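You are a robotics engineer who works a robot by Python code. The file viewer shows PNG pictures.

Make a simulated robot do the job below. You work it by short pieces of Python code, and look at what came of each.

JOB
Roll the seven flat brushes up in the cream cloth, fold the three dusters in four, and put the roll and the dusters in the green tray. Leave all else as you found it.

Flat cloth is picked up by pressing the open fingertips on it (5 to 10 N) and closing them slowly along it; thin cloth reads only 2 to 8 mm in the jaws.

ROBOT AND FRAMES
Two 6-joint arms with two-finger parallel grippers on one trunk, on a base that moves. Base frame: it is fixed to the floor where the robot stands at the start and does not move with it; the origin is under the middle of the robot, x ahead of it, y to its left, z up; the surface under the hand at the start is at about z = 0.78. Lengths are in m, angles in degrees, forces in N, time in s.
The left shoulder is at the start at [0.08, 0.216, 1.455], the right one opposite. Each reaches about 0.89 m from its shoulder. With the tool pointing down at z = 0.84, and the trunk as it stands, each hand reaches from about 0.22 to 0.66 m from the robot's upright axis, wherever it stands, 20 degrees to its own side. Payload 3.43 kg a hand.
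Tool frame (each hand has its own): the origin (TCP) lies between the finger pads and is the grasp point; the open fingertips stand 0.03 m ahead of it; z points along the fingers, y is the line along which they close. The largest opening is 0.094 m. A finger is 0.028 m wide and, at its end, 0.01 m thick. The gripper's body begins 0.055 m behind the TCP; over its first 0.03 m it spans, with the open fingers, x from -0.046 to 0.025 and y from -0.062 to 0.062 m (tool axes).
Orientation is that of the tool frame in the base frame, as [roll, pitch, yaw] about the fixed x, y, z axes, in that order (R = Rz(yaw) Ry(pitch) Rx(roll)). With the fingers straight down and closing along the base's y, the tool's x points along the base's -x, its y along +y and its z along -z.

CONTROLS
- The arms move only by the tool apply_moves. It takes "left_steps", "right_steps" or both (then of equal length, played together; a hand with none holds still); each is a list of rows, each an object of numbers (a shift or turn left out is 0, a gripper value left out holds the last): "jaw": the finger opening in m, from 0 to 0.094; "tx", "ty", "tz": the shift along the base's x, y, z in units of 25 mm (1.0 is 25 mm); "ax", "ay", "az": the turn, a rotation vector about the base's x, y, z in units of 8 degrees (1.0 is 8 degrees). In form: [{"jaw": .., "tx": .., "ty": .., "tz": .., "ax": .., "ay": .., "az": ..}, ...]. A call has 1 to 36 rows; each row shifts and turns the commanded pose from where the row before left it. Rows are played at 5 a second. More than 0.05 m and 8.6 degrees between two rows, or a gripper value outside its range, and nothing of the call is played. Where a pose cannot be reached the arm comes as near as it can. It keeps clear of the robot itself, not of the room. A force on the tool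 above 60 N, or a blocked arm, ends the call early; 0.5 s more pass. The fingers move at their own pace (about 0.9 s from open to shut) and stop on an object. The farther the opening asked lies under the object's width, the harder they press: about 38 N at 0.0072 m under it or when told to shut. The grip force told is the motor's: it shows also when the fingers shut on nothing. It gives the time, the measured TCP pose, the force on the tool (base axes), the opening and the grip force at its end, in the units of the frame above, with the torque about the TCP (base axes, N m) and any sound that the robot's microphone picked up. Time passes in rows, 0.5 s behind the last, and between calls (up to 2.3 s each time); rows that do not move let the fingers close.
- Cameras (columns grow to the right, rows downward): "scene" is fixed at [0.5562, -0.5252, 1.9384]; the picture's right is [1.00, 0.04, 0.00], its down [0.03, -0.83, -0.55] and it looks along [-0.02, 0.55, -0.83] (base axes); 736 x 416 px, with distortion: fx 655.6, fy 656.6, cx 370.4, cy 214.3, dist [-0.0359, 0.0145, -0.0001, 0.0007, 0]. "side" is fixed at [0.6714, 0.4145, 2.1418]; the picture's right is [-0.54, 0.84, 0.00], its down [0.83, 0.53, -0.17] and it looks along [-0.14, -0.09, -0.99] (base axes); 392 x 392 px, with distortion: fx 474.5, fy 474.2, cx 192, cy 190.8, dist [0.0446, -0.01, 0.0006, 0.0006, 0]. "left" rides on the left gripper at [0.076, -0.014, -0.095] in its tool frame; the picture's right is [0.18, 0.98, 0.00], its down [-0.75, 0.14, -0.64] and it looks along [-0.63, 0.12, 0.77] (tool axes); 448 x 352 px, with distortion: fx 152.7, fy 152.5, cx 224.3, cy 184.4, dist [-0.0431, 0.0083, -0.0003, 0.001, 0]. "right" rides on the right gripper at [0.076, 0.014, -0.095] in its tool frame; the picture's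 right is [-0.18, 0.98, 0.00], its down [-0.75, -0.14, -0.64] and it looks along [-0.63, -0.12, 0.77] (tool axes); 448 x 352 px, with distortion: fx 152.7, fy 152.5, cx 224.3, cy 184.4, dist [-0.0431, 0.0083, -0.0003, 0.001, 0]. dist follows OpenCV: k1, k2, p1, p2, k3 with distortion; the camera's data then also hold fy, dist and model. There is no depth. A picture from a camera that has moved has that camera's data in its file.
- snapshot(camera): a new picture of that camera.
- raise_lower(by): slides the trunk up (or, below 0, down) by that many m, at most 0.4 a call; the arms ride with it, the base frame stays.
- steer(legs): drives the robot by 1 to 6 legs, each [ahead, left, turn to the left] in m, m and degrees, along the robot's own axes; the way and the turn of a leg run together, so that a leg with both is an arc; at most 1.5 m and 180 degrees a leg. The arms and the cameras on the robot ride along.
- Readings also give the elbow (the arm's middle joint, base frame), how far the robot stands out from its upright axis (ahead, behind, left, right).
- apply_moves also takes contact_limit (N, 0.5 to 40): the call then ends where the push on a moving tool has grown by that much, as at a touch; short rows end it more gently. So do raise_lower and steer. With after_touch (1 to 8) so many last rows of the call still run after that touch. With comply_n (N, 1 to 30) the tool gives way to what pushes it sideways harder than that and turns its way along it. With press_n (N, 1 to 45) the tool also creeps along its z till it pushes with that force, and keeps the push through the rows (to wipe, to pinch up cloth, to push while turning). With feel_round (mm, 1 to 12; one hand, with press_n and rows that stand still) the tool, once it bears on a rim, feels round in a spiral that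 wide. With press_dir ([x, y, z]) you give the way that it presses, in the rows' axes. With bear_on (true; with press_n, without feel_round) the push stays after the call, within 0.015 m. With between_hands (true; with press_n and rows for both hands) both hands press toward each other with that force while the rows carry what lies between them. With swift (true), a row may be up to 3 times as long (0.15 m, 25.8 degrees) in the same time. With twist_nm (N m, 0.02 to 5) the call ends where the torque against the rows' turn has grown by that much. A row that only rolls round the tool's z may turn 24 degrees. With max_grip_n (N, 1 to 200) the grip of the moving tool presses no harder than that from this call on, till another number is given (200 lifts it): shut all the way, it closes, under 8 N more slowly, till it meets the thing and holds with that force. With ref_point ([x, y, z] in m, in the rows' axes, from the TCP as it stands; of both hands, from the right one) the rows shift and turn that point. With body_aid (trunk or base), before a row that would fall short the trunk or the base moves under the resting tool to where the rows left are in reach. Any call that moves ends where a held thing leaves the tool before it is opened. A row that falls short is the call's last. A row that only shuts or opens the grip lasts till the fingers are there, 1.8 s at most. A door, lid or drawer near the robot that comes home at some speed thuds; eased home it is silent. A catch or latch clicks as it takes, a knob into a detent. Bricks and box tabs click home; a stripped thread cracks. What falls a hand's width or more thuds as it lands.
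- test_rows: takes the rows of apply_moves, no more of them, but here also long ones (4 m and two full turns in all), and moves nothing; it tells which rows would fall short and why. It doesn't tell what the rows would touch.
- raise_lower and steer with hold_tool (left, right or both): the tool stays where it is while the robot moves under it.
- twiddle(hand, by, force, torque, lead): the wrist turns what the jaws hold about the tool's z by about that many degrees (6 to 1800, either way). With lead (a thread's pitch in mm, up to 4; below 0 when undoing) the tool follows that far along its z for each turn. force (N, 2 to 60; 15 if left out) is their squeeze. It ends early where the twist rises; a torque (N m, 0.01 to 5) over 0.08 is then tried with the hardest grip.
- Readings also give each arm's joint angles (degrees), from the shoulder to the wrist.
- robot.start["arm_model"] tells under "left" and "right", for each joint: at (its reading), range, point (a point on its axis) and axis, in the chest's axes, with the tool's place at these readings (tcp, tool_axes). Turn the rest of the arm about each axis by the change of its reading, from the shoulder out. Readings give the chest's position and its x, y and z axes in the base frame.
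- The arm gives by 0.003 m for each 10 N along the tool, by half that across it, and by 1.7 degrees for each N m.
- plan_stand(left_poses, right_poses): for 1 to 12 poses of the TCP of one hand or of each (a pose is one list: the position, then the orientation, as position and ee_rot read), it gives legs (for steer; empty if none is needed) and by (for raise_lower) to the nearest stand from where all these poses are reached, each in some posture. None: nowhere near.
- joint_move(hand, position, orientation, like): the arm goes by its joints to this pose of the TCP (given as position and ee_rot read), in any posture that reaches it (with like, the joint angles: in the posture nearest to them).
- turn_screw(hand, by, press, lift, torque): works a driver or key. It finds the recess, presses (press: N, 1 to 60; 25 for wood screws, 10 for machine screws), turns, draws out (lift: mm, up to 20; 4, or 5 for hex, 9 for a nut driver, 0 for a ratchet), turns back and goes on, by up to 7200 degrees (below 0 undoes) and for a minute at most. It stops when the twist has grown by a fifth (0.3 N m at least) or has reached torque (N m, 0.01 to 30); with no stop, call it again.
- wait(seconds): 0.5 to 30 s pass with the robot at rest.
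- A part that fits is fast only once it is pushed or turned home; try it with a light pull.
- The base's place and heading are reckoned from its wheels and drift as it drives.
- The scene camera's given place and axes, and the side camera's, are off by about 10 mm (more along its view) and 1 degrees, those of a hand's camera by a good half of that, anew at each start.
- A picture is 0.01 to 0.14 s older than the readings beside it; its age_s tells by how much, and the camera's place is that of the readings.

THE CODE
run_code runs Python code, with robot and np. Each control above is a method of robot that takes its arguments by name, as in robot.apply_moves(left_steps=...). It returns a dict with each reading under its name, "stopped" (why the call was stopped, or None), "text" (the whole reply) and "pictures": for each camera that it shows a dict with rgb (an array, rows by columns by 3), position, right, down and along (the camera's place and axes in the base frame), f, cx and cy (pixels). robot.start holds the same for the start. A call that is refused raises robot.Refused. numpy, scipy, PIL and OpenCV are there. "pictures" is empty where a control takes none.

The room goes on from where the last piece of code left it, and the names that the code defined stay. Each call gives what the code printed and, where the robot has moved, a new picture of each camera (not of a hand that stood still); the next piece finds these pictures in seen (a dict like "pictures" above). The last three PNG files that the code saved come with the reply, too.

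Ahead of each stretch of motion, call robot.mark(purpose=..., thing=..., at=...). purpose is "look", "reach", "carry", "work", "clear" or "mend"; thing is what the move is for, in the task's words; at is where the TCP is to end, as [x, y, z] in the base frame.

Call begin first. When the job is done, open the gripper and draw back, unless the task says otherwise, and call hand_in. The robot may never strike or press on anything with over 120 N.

Request:
begin()

```text
The code runs in /workdir/runs/start0.
clock: 0.0
left_position: [0.3323, 0.4333, 0.9052]
left_ee_rot: [180.0, 0.0, -179.9]
left_contact_force: [0.0, 0.0, 0.0]
left_moment: [0.0, 0.0, 0.0]
left_finger_gap: 0.0939
left_gripper_force: 0.2
left_joint angles: [40.8, -3.7, 0.0, 103.8, 0.0, -100.1, -40.7]
left_elbow: [0.09, 0.225, 1.091]
right_position: [0.5535, 0.0311, 0.9645]
right_ee_rot: [180.0, 0.0, -180.0]
right_contact_force: [0.0, 0.0, 0.0]
right_moment: [0.0, 0.0, 0.0]
right_finger_gap: 0.0939
right_gripper_force: 0.1
right_joint angles: [-27.5, 30.2, 0.0, 68.2, 0.0, -98.3, 27.5]
right_elbow: [0.27, -0.117, 1.16]
trunk travel left (down, up): [-0.786, 0.054]
robot x, y, heading: [-0.0001, 0.0007, 0.0]
stands out: [0.6, 0.33, 0.5, 0.31]
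chest position: [0.0003, 0.0001, 1.4548]
chest axes: [[1.0, 0.0, -0.0002], [0.0, 1.0, -0.0001], [0.0002, 0.0001, 1.0]]
at 0 s; pictures: scene, right, left, side
```

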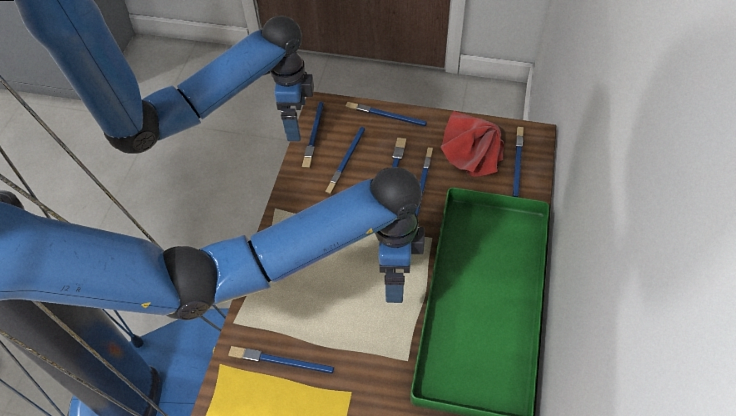

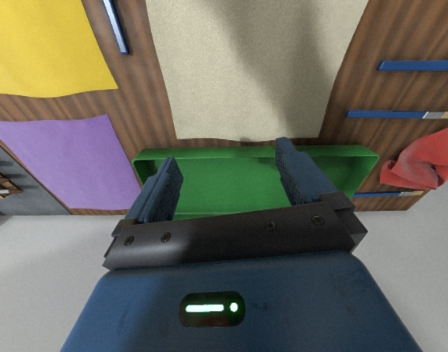

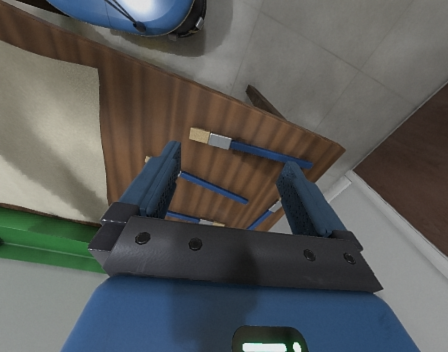

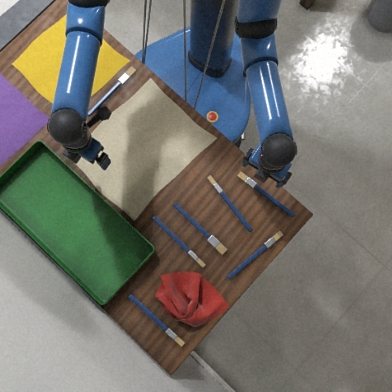

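```python
import cv2, os
from PIL import Image
print(os.getcwd(), os.listdir('.'))
print(robot.start.keys())
P=robot.start['pictures']
for k,v in P.items():
    print(k,{a:(b if a!='rgb' else b.shape) for a,b in v.items()})
def save(img,name,scale=2,crop=None):
    im=img
    if crop: im=im[crop[1]:crop[3],crop[0]:crop[2]]
    im=cv2.resize(im,None,fx=scale,fy=scale,interpolation=cv2.INTER_CUBIC)
    Image.fromarray(im).save(name)
save(P['scene']['rgb'],'a.png',2)
save(P['side']['rgb'],'b.png',3)
save(P['right']['rgb'],'c.png',3)
print(robot.start['arm_model'])
print([m for m in dir(robot) if not m.startswith('_')])
```

```text
/workdir/runs/start0 ['now.json', '.link', '.new', '.mark', '.shown', 'printed.txt', 'pics']
dict_keys(['stopped', 'text', 'clock', 'left_position', 'left_ee_rot', 'left_contact_force', 'left_moment', 'left_finger_gap', 'left_gripper_force', 'left_joint angles', 'left_elbow', 'right_position', 'right_ee_rot', 'right_contact_force', 'right_moment', 'right_finger_gap', 'right_gripper_force', 'right_joint angles', 'right_elbow', 'trunk travel left (down, up)', 'robot x, y, heading', 'stands out', 'chest position', 'chest axes', 'pictures', 'arm_model'])
scene {'position': array([ 0.5562, -0.5252,  1.9384]), 'right': array([0.9992, 0.041 , 0.    ]), 'down': array([ 0.0342, -0.8339, -0.5509]), 'along': array([-0.0226,  0.5504, -0.8346]), 'f': 655.6, 'cx': 370.4, 'cy': 214.3, 'fy': 656.6, 'dist': array([-0.0359,  0.0145, -0.0001,  0.0007,  0.    ]), 'model': 'radial', 'age_s': 0.108, 'rgb': (416, 736, 3)}
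right {'position': array([0.4775, 0.0455, 1.059 ]), 'right': array([ 1.841e-01,  9.829e-01, -5.000e-04]), 'down': array([ 0.7537, -0.1409,  0.6419]), 'along': array([ 0.6308, -0.1186, -0.7668]), 'f': 152.7, 'cx': 224.3, 'cy': 184.4, 'fy': 152.5, 'dist': array([-0.0431,  0.0083, -0.0003,  0.001 ,  0.    ]), 'model': 'radial', 'age_s': 0.032, 'rgb': (352, 448, 3)}
left {'position': array([0.2557, 0.4192, 0.9997]), 'right': array([-1.864e-01,  9.825e-01, -2.000e-04]), 'down': array([0.7533, 0.143 , 0.642 ]), 'along': array([ 0.6308,  0.1195, -0.7667]), 'f': 152.7, 'cx': 224.3, 'cy': 184.4, 'fy': 152.5, 'dist': array([-0.0431,  0.0083, -0.0003,  0.001 ,  0.    ]), 'model': 'radial', 'age_s': 0.04, 'rgb': (352, 448, 3)}
side {'position': array([0.6714, 0.4145, 2.1418]), 'right': array([-0.5421,  0.8403,  0.    ]), 'down': array([ 0.828 ,  0.5341, -0.171 ]), 'along': array([-0.1437, -0.0927, -0.9853]), 'f': 474.5, 'cx': 192.0, 'cy': 190.8, 'fy': 474.2, 'dist': array([ 0.0446, -0.01  ,  0.0006,  0.0006,  0.    ]), 'model': 'radial', 'age_s': 0.116, 'rgb': (392, 392, 3)}
{'left': {'at': [40.81, -3.66, 0.0, 103.81, 0.02, -100.12, -40.69], 'range': [[-107.0, 107.0], [-66.0, 124.0], [0.0, 0.0], [2.0, 147.0], [-164.0, 164.0], [-115.0, 115.0], [-172.0, 172.0]], 'point': [[0.0797, 0.2155, 0.1021], [0.0797, 0.2155, 0.0002], [0.0745, 0.211, -0.1083], [0.0902, 0.2245, -0.3638], [0.1709, 0.2942, -0.3823], [0.3317, 0.4331, -0.3442], [0.3318, 0.4331, -0.4142]], 'axis': [[-0.0002, -0.0001, 1.0], [0.6536, -0.7569, 0.0001], [0.0, 0.0, 0.0], [0.6536, -0.7569, 0.0001], [-0.745, -0.6433, -0.1765], [0.6535, -0.7569, 0.0004], [-0.0009, -0.0002, 1.0]], 'slides': [False, False, False, False, False, False, False], 'tcp': [0.3319, 0.4332, -0.5492], 'tool_axes': [[-1.0, -0.0021, -0.0009], [-0.0021, 1.0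, 0.0002], [0.0009, 0.0002, -1.0]]}, 'right': {'at': [-27.53, 30.16, 0.0, 68.21, -0.01, -98.34, 27.53], 'range': [[-107.0, 107.0], [-66.0, 124.0], [0.0, 0.0], [2.0, 147.0], [-164.0, 164.0], [-115.0, 115.0], [-172.0, 172.0]], 'point': [[0.0797, -0.2158, 0.1021], [0.0797, -0.2158, 0.0002], [0.1282, -0.1905, -0.0938], [0.2696, -0.1168, -0.2945], [0.3635, -0.0678, -0.3163], [0.553, 0.0309, -0.2849], [0.553, 0.0309, -0.3549]], 'axis': [[0.0002, 0.0001, -1.0], [0.4622, -0.8868, 0.0], [0.0, 0.0, 0.0], [0.4622, -0.8868, 0.0], [0.8773, 0.4573, 0.1457], [0.4622, -0.8868, 0.0002], [0.0006, 0.0001, -1.0]], 'slides': [False, False, False, False, False, False, False], 'tcp': [0.5531, 0.0309, -0.4899], 'tool_axes': [[-1.0, 0.0001, -0.0006], [0.0001, 1.0, 0.0001], [0.0006, 0.0001, -1.0]]}}
['Refused', 'start']
at 0 s; pictures: a.png, b.png, c.png
```

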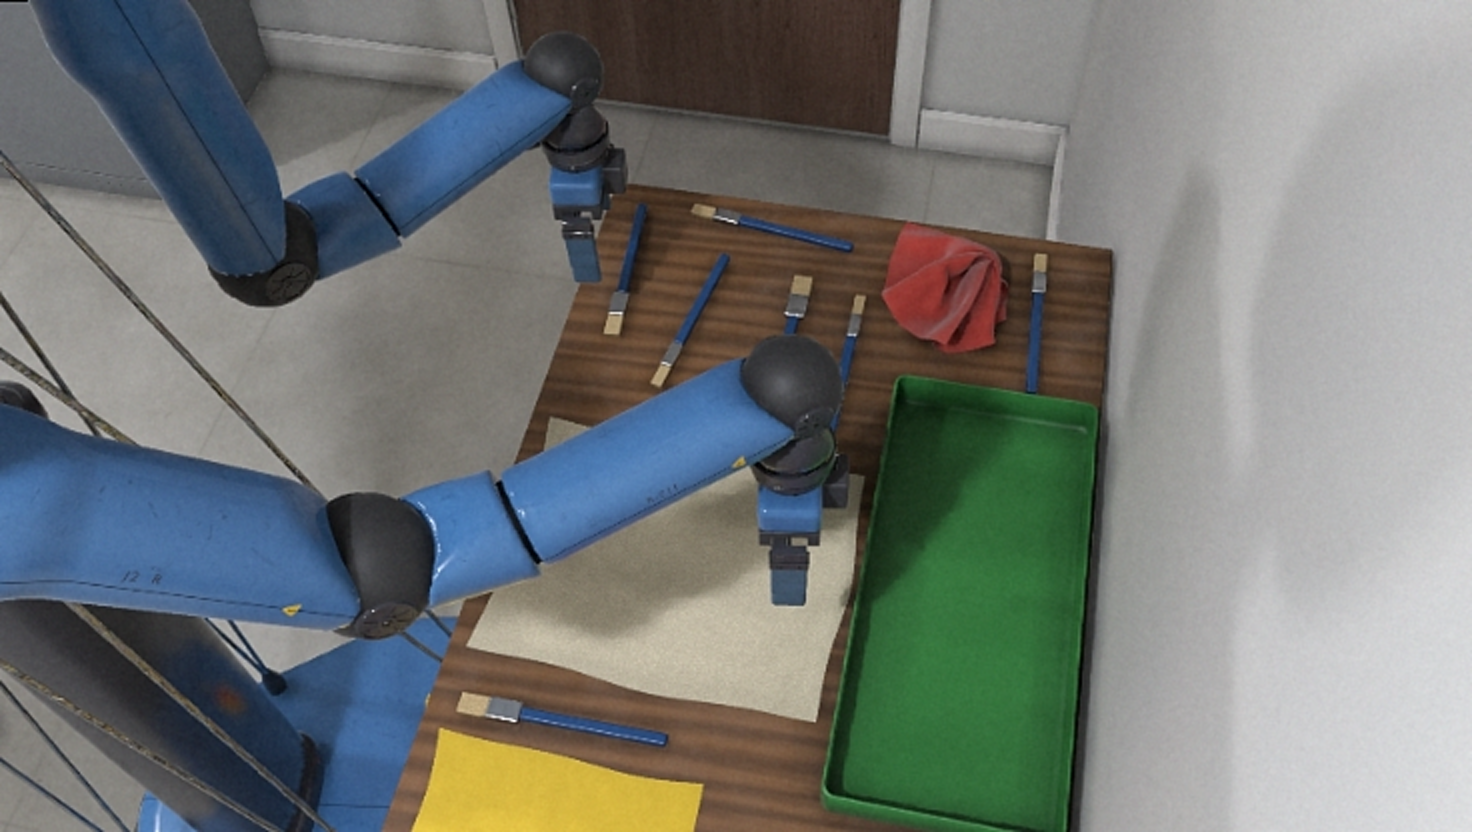

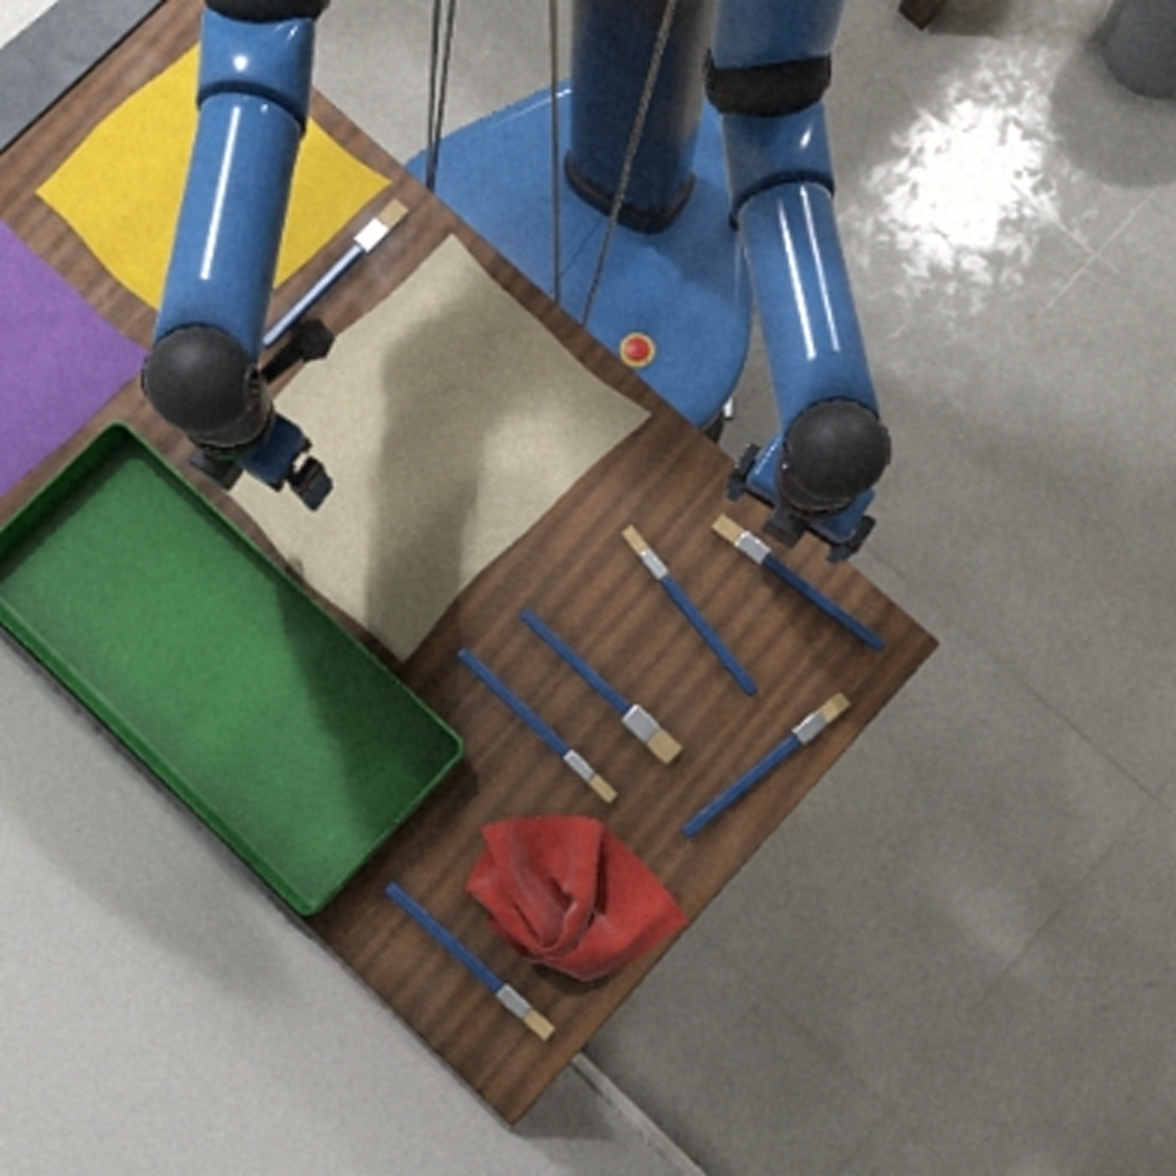

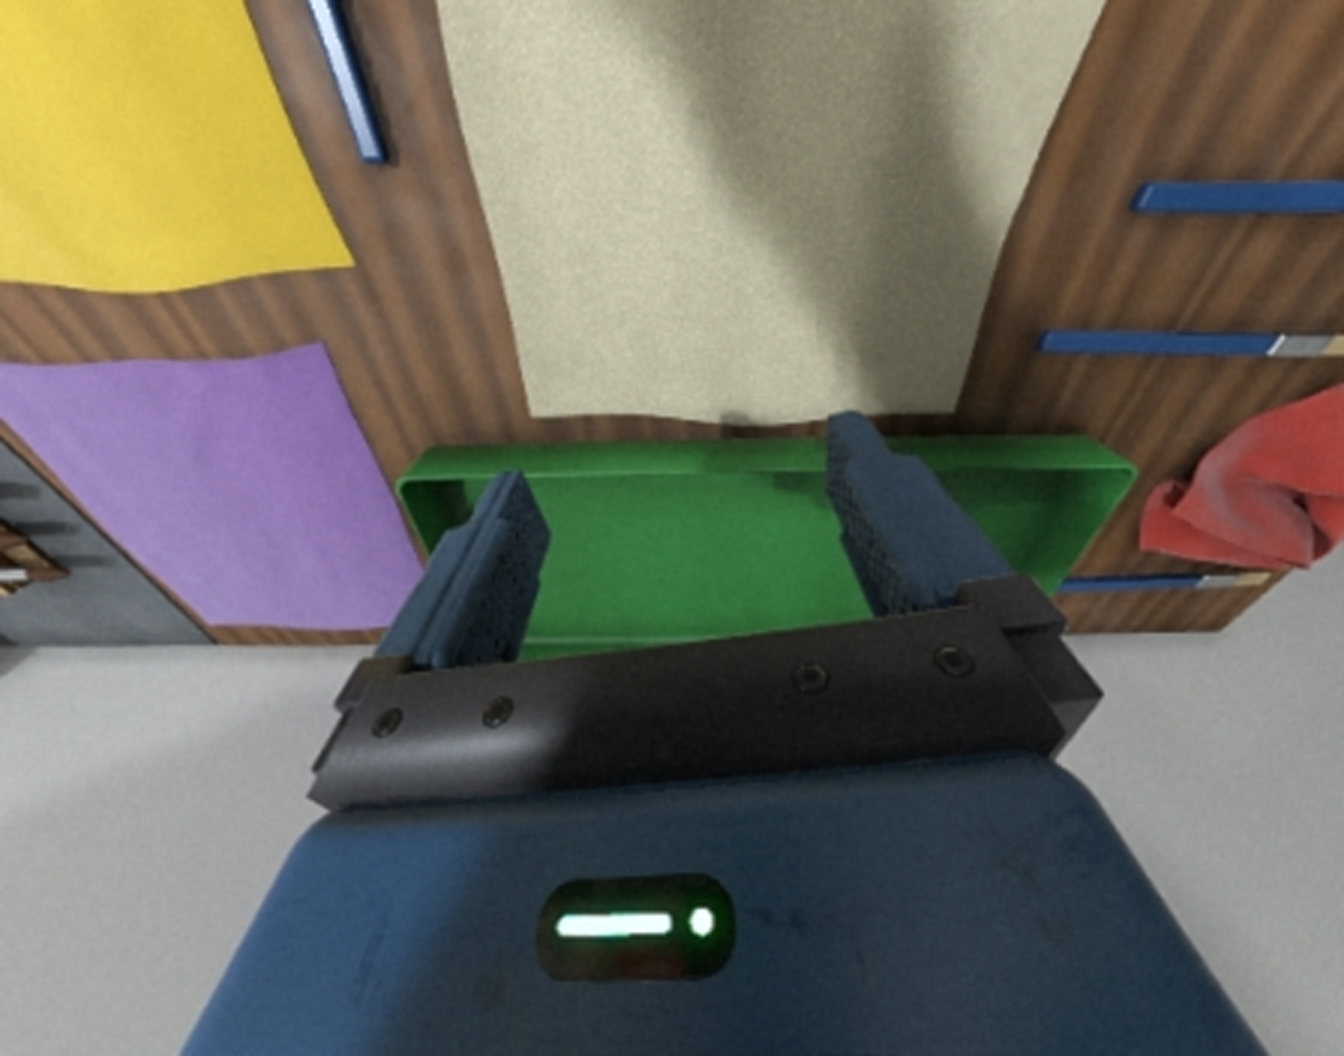

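```python
from scipy.spatial.transform import Rotation as Rot
def K_(c): return np.array([[c['f'],0,c['cx']],[0,c['fy'],c['cy']],[0,0,1.]])
def Rc(c): return np.array([c['right'],c['down'],c['along']],float)
def proj(c,pts):
    pts=np.atleast_2d(np.array(pts,float))
    q=(pts-np.array(c['position']))@Rc(c).T
    z=np.maximum(q[:,2],1e-6)
    x=q[:,0]/z;y=q[:,1]/z
    k1,k2,p1,p2,k3=c['dist']; r2=x*x+y*y
    d=1+k1*r2+k2*r2*r2+k3*r2**3
    xd=x*d+2*p1*x*y+p2*(r2+2*x*x); yd=y*d+p1*(r2+2*y*y)+2*p2*x*y
    uv=np.stack([c['f']*xd+c['cx'],c['fy']*yd+c['cy']],1)
    uv[(q[:,2]<=0.01)|(r2>5)]=-1000
    return uv
def ray(c,u,v):
    p=cv2.undistortPointsIter(np.array([[[u,v]]],float),K_(c),np.array(c['dist'],float),None,None,(3,100,1e-9))[0,0]
    d=Rc(c).T@np.array([p[0],p[1],1.]); return d/np.linalg.norm(d)
def onz(c,u,v,z=0.78):
    d=ray(c,u,v); o=np.array(c['position']); return o+d*(z-o[2])/d[2]
def tri(obs):
    A=np.zeros((3,3));b=np.zeros(3)
    for c,u,v in obs:
        d=ray(c,u,v);M=np.eye(3)-np.outer(d,d);A+=M;b+=M@np.array(c['position'])
    p=np.linalg.solve(A,b)
    return p,[np.round(proj(c,p)[0]-[u,v],1) for c,u,v in obs]
def top(c,xr=(0.2,1.0),yr=(-0.75,0.75),z=0.78,res=0.001,grid=0.05,name=None,marks=None):
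    # picture: up = +x, left = +y
    xs=np.arange(xr[1],xr[0],-res); ys=np.arange(yr[1],yr[0],-res)
    Y,X=np.meshgrid(ys,xs)
    uv=proj(c,np.stack([X.ravel(),Y.ravel(),np.full(X.size,z)],1)).astype(np.float32)
    im=cv2.remap(c['rgb'],uv[:,0].reshape(X.shape),uv[:,1].reshape(X.shape),cv2.INTER_CUBIC)
    im=np.ascontiguousarray(im)
    if grid:
        ov=im.copy()
        for x in np.arange(np.ceil(xr[0]/grid)*grid,xr[1],grid):
            r=int(round((xr[1]-x)/res)); cv2.line(ov,(0,r),(im.shape[1],r),(255,255,255),1)
        for y in np.arange(np.ceil(yr[0]/grid)*grid,yr[1],grid):
            r=int(round((yr[1]-y)/res)); cv2.line(ov,(r,0),(r,im.shape[0]),(255,255,255),1)
        im=cv2.addWeighted(ov,0.3,im,0.7,0)
        for x in np.arange(np.ceil(xr[0]/grid)*grid,xr[1],grid):
            r=int(round((xr[1]-x)/res)); cv2.putText(im,'%.2f'%x,(2,r-2),0,0.4,(0,255,255),1)
        for y in np.arange(np.ceil(yr[0]/grid)*grid,yr[1],grid):
            r=int(round((yr[1]-y)/res)); cv2.putText(im,'%.2f'%y,(r-15,12),0,0.4,(0,255,255),1)
    if marks is not None:
        for m in marks: cv2.circle(im,(int(round((yr[1]-m[1])/res)),int(round((xr[1]-m[0])/res))),3,(255,0,255),-1)
    if name: Image.fromarray(im).save(name)
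    return im
P0=P
top(P['scene'],name='a.png');top(P['side'],name='b.png');top(P['right'],name='c.png');
```

```text
at 0 s; pictures: a.png, b.png, c.png
```

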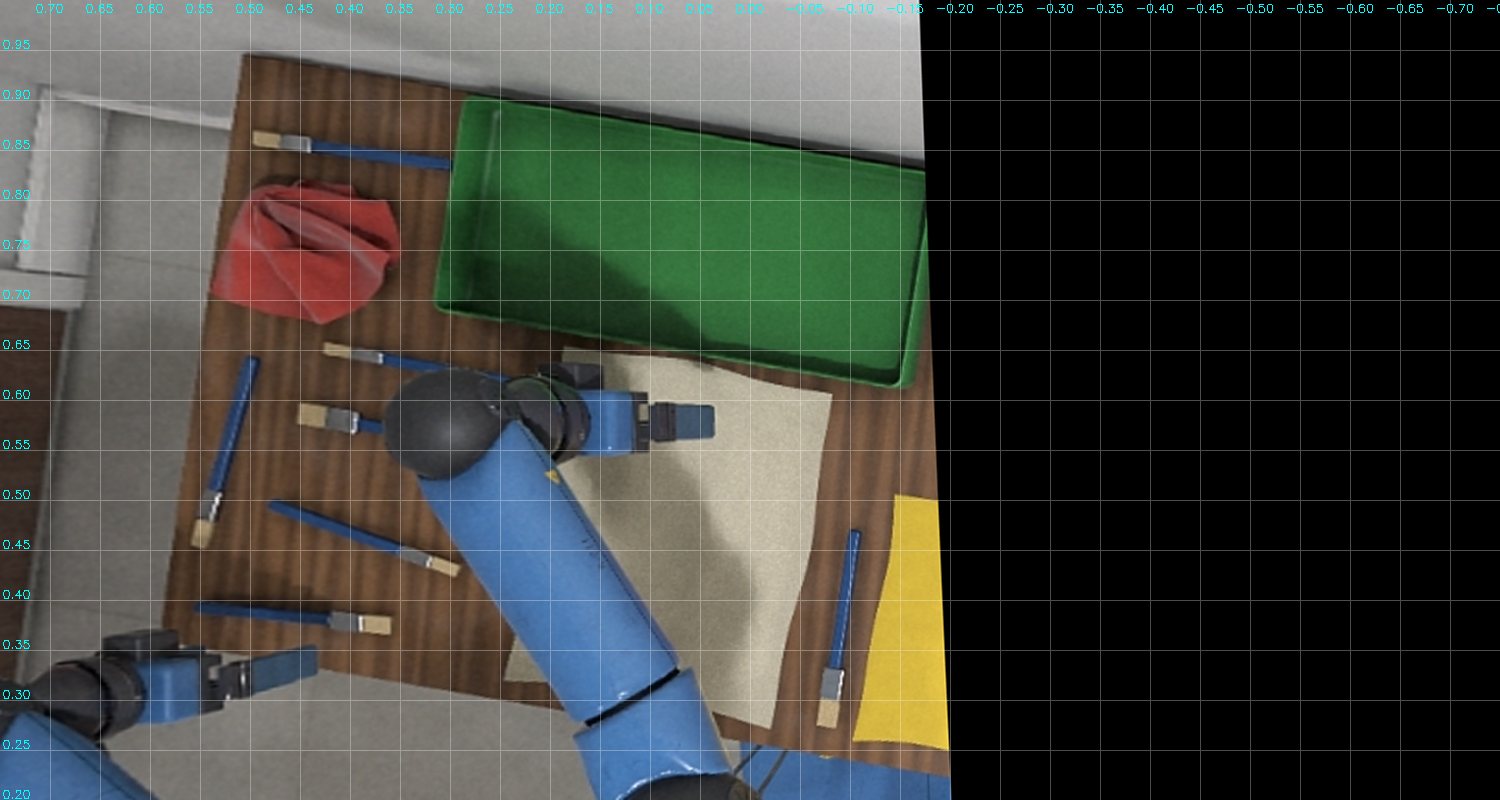

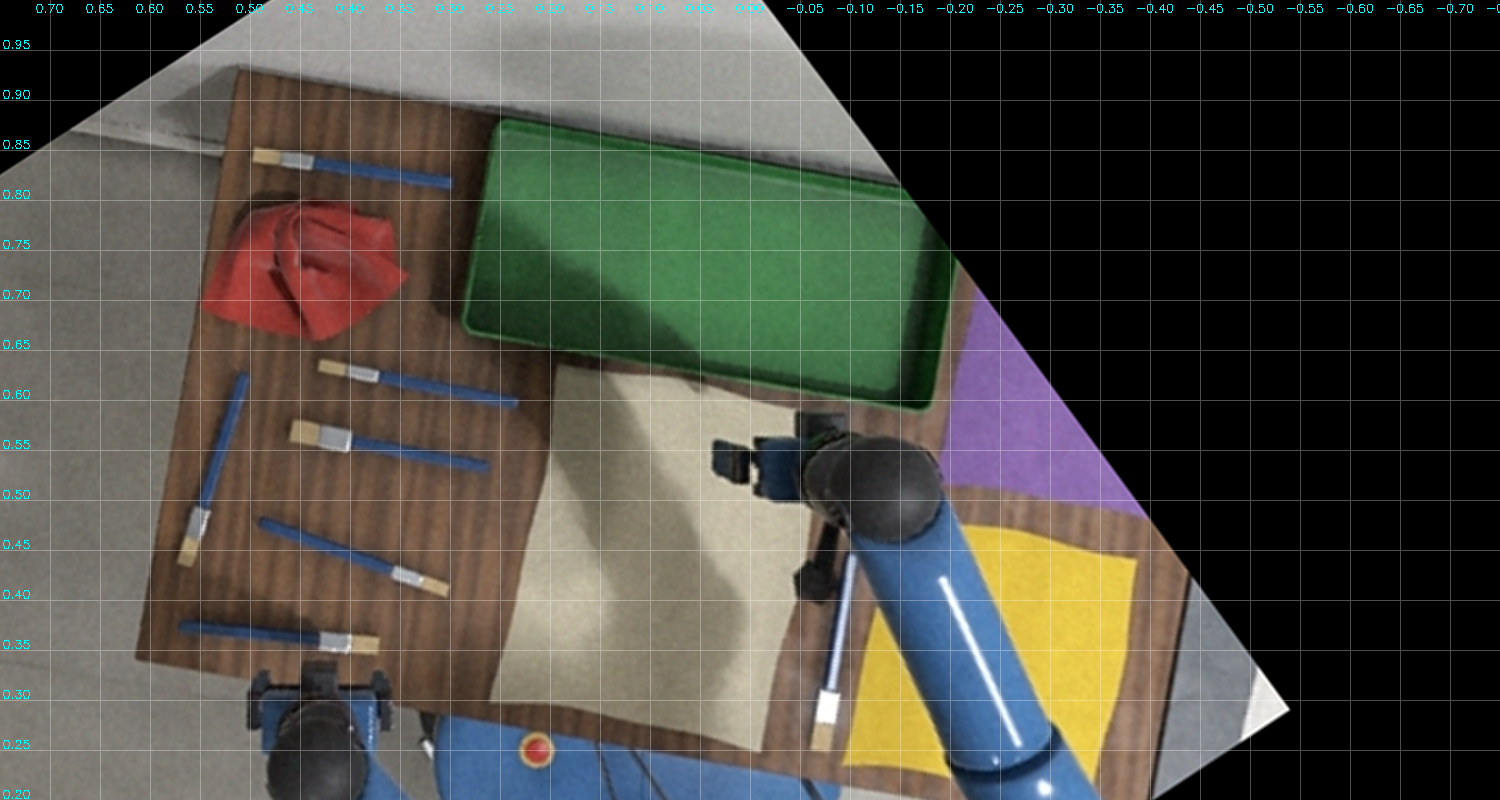

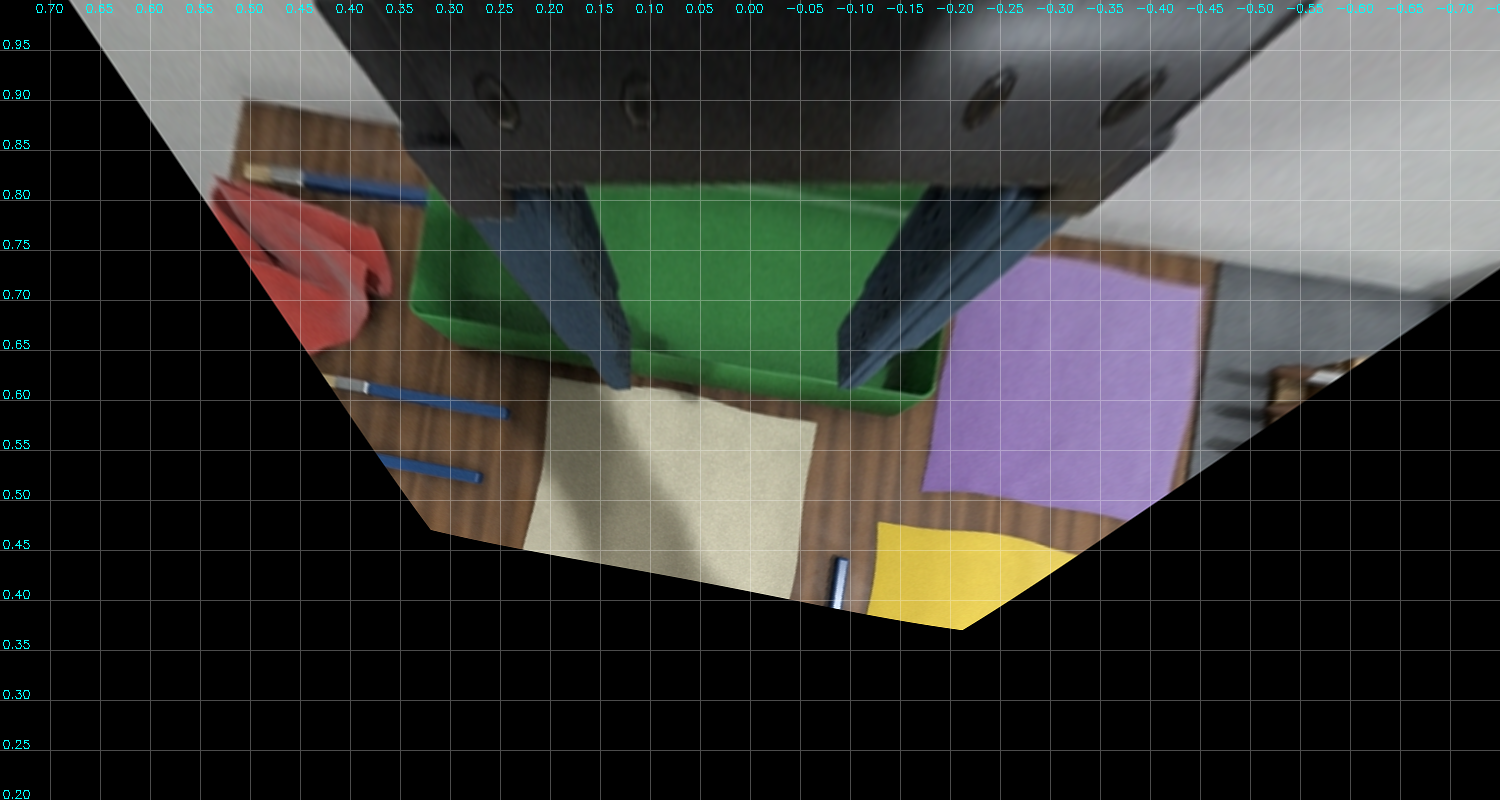

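```python
S0=robot.start
def Rm(rpy): return Rot.from_euler('xyz',rpy,degrees=True).as_matrix()
def fingerpts(st,h):
    p=np.array(st[h+'_position']);R=Rm(st[h+'_ee_rot']);g=st[h+'_finger_gap']/2
    out=[]
    for s in (-1,1):
        for (x,y) in ((-.014,g),(.014,g),(.014,g+.01),(-.014,g+.01)):
            out.append(p+R@np.array([x,s*y,0.03]))
    return np.array(out)
def zoom(c,crop,scale,pts=None,name=None,step=10):
    x0,y0,x1,y1=crop
    im=cv2.resize(c['rgb'][y0:y1,x0:x1],None,fx=scale,fy=scale,interpolation=cv2.INTER_CUBIC).copy()
    for x in range((x0//step+1)*step,x1,step):
        X=int((x-x0+.5)*scale); cv2.line(im,(X,0),(X,6),(0,255,255),1); cv2.putText(im,str(x),(X-10,17),0,0.35,(0,255,255),1)
    for y in range((y0//step+1)*step,y1,step):
        Y=int((y-y0+.5)*scale); cv2.line(im,(0,Y),(6,Y),(0,255,255),1); cv2.putText(im,str(y),(8,Y+4),0,0.35,(0,255,255),1)
    if pts is not None:
        for u,v in proj(c,pts):
            cv2.circle(im,(int((u-x0+.5)*scale),int((v-y0+.5)*scale)),2,(255,0,255),-1)
    if name: Image.fromarray(im).save(name)
    return im
top(P['left'],name='a.png',xr=(0.15,0.85),yr=(-0.2,0.7));
fp=np.vstack([fingerpts(S0,'left'),fingerpts(S0,'right')])
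i1=zoom(P['scene'],(260,95,330,165),8,fp);i2=zoom(P['scene'],(360,255,430,325),8,fp)
i3=zoom(P['side'],(60,115,130,185),8,fp);i4=zoom(P['side'],(232,130,302,200),8,fp)
Image.fromarray(np.vstack([np.hstack([i1,i2]),np.hstack([i3,i4])])).save('b.png')
i1=zoom(P['left'],(120,120,340,230),6,fp[:8]);i2=zoom(P['right'],(120,120,340,230),6,fp[8:])
Image.fromarray(np.vstack([i1,i2])).save('c.png')
```

```text
at 0 s; pictures: a.png, b.png, c.png
```

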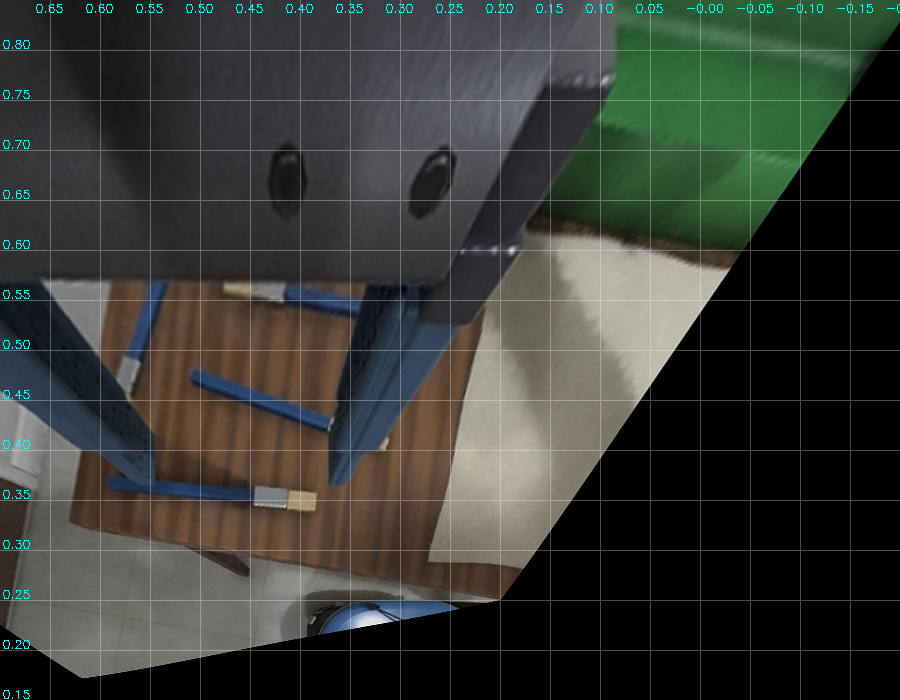

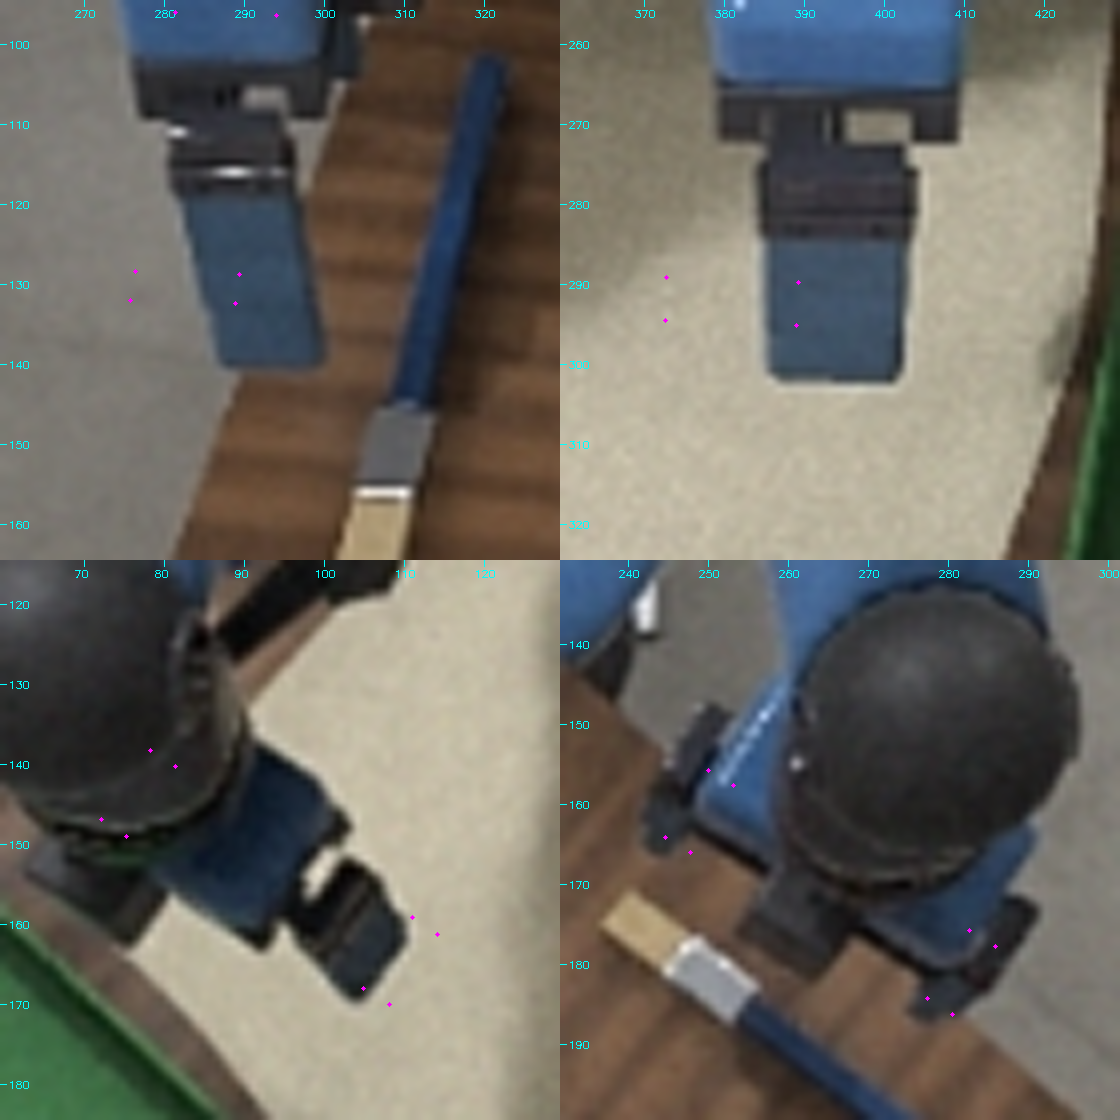

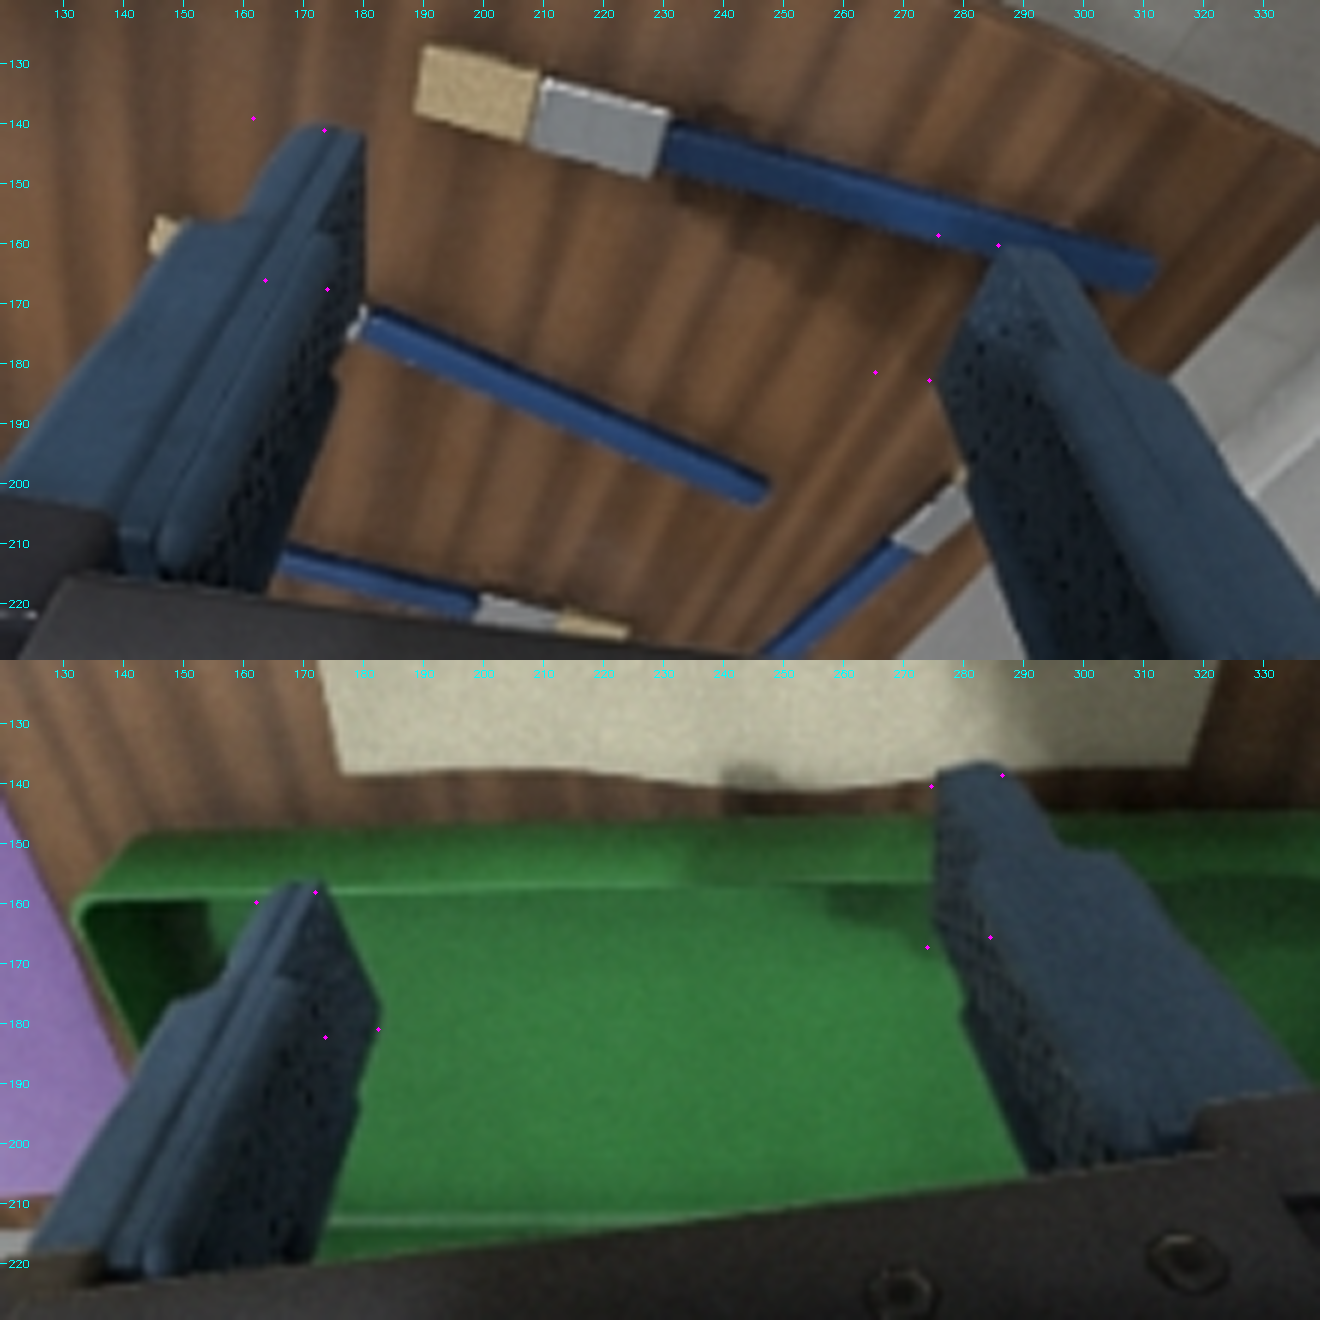

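```python
from scipy.optimize import least_squares
def fromtop(c,col,row,xr1=1.0,yr1=0.75,res=0.001,z=0.78):
    return proj(c,[xr1-row*res,yr1-col*res,z])[0]
OBS=[] # (camname, camdict, featname, uv, sigma)
def addtop(n,c,d,sig=0.7,**k):
    for f,(col,row) in d.items(): OBS.append((n,c,f,fromtop(c,col,row,**k),sig))
addtop('scene',P0['scene'],dict(tFL=(244,54),cFL=(564,347),cFR=(832,394),cNR=(770,728),cNL=(503,680),yFL=(895,495),yNL=(852,740),b1t=(253,138),b2t=(324,348),b3t=(298,414),b4e=(253,358),b4t=(199,547),b5e=(269,505),b5t=(459,571),b6e=(196,606),b6t=(390,626),b7e=(855,531),b7t=(826,727)))
addtop('side',P0['side'],dict(tFL=(239,65),tNL=(136,658),cFL=(558,365),cNR=(761,751),cNL=(490,702),yNL=(843,765),yFR=(1137,560),b1t=(253,155),b1e=(451,183),b2t=(319,366),b2e=(518,403),b3t=(291,430),b3e=(489,468),b4e=(245,374),b4t=(185,566),b5e=(259,521),b5t=(448,591),b6e=(179,626),b6t=(378,646),b7t=(820,750)))
addtop('right',P0['right'],dict(tFL=(244,99),cFL=(551,377),cFR=(817,423),yFL=(878,522),b2e=(508,414),b3e=(482,478),b7e=(841,558),b1t=(244,171),pNL=(922,490),pFR=(1203,288)),sig=1.0)
addtop('left',P0['left'],dict(tNL=(70,521),cNL=(429,561),b6e=(108,483),b6t=(316,502),b5e=(192,376),b3t=(224,288)),sig=1.0,xr1=0.85,yr1=0.7)
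KN=[] # known 3D points
def toolpt(st,h,v): return np.array(st[h+'_position'])+Rm(st[h+'_ee_rot'])@np.array(v)
g=0.047
KN+=[('scene',P0['scene'],toolpt(S0,'left',[.014,-g-.009,.03]),(286.5,140.3),1),('scene',P0['scene'],toolpt(S0,'left',[-.014,-g-.009,.03]),(300,140.3),1),
('scene',P0['scene'],toolpt(S0,'right',[.014,-g-.009,.03]),(385.3,302),1),('scene',P0['scene'],toolpt(S0,'right',[-.014,-g-.009,.03]),(402.3,302),1),
('side',P0['side'],toolpt(S0,'right',[.014,g+.009,.03]),(110.5,161.3),1),('side',P0['side'],toolpt(S0,'right',[-.014,g+.009,.03]),(104.3,169.8),1)]
for h,l in (('left',[(180,141.3),(180,168.5),(286,160.5),(275.5,183)]),('right',[(173,156.0),(183,178.5),(275.3,137.8),(274.8,164)])):
    for v,uv in zip([[.014,-g,.03],[-.014,-g,.03],[.014,g,.03],[-.014,g,.03]],l): KN.append((h,P0[h],toolpt(S0,h,v),uv,1.0))
CAMS=['scene','side','left','right']
CAL={n:np.zeros(6) for n in CAMS}
def fix(n,c,par=None):
    if c.get('fixed'): return c
    par=CAL[n] if par is None else par
    R=Rc(c); d=dict(c)
    d['position']=np.array(c['position'])+R.T@par[:3]
    R2=Rot.from_rotvec(par[3:]).as_matrix()@R
    d['right'],d['down'],d['along']=R2; d['fixed']=True
    return d
def dz(f):
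    if f[0]=='b': return 0.005
    if f[0]=='t': return 0.0
    return 0.002
def BA(zprior=(0.78,0.01),verbose=True):
    global ZT,FE
    names=sorted({o[2] for o in OBS})
    x0=[np.zeros(24),[0.78]]
    for f in names:
        o=[o for o in OBS if o[2]==f][0]; x0.append(onz(o[1],*o[3])[:2])
    x0=np.concatenate(x0)
    def res(x):
        par={n:x[6*i:6*i+6] for i,n in enumerate(CAMS)}; z=x[24]
        pts={f:np.r_[x[25+2*i:27+2*i],z+dz(f)] for i,f in enumerate(names)}
        r=[];cache={}
        def gc(n,c):
            if id(c) not in cache: cache[id(c)]=fix(n,c,par[n])
            return cache[id(c)]
        for n,c,f,uv,s in OBS: r.append((proj(gc(n,c),pts[f])[0]-uv)/s)
        for n,c,p,uv,s in KN: r.append((proj(gc(n,c),p)[0]-uv)/s)
        for n in CAMS:
            k=1 if n in('scene','side') else 0.5
            r.append(par[n][:3]/(0.01*k)); r.append(par[n][3:]/np.radians(0.9*k))
        r.append([(z-zprior[0])/zprior[1]])
        return np.concatenate(r)
    s=least_squares(res,x0,x_scale=0.01)
    x=s.x
    for i,n in enumerate(CAMS): CAL[n]=x[6*i:6*i+6]; print(n,np.round(CAL[n][:3]*1000,1),np.round(np.degrees(CAL[n][3:]),2))
    ZT=x[24]; FE={f:x[25+2*i:27+2*i] for i,f in enumerate(names)}
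    cov=np.linalg.inv(s.jac.T@s.jac)
    print('z',ZT,np.sqrt(cov[24,24]),'rms',np.sqrt(np.mean(s.fun**2)))
    for i,o in enumerate(OBS+KN):
        if np.abs(s.fun[2*i:2*i+2]).max()>1.6: print('  res',o[0],o[2],np.round(s.fun[2*i:2*i+2],1))
    if verbose:
        for f in names: print(f,np.round(FE[f],4))
BA()
for n,nm in zip(['scene','side','right'],'abc'): top(fix(n,P0[n]),z=ZT+.002,name=nm+'.png',xr=(0.15,0.95),yr=(-0.55,0.7),marks=list(FE.values()))
```

```text
scene [-1.  -4.1  2.4] [-0.44  0.98 -0.69]
side [1.9 0.7 6. ] [-0.1  -0.35  0.4 ]
left [-6.9 -2.3  5.5] [0.22 0.22 0.08]
right [-0.7  2.2 -1.1] [ 0.24  0.04 -0.33]
z 0.7773891747946607 0.0013055654252721303 rms 0.3917276105639616
b1e [0.808 0.309]
b1t [0.8356 0.507 ]
b2e [0.5896 0.2416]
b2t [0.6264 0.4398]
b3e [0.5254 0.2686]
b3t [0.5608 0.4672]
b4e [0.6171 0.5125]
b4t [0.4265 0.5711]
b5e [0.4702 0.4981]
b5t [0.4028 0.3088]
b6e [0.3667 0.577 ]
b6t [0.3479 0.3784]
b7e [ 0.4435 -0.0911]
b7t [ 0.246  -0.0607]
cFL [0.628  0.2008]
cFR [ 0.5803 -0.0685]
cNL [0.292 0.267]
cNR [ 0.244  -0.0029]
pFR [ 0.7142 -0.4594]
pNL [ 0.5114 -0.1743]
tFL [0.9228 0.5205]
tNL [0.3323 0.62  ]
yFL [ 0.4793 -0.1304]
yFR [ 0.4375 -0.3751]
yNL [ 0.2316 -0.0853]
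at 0 s; pictures: a.png, b.png, c.png
```

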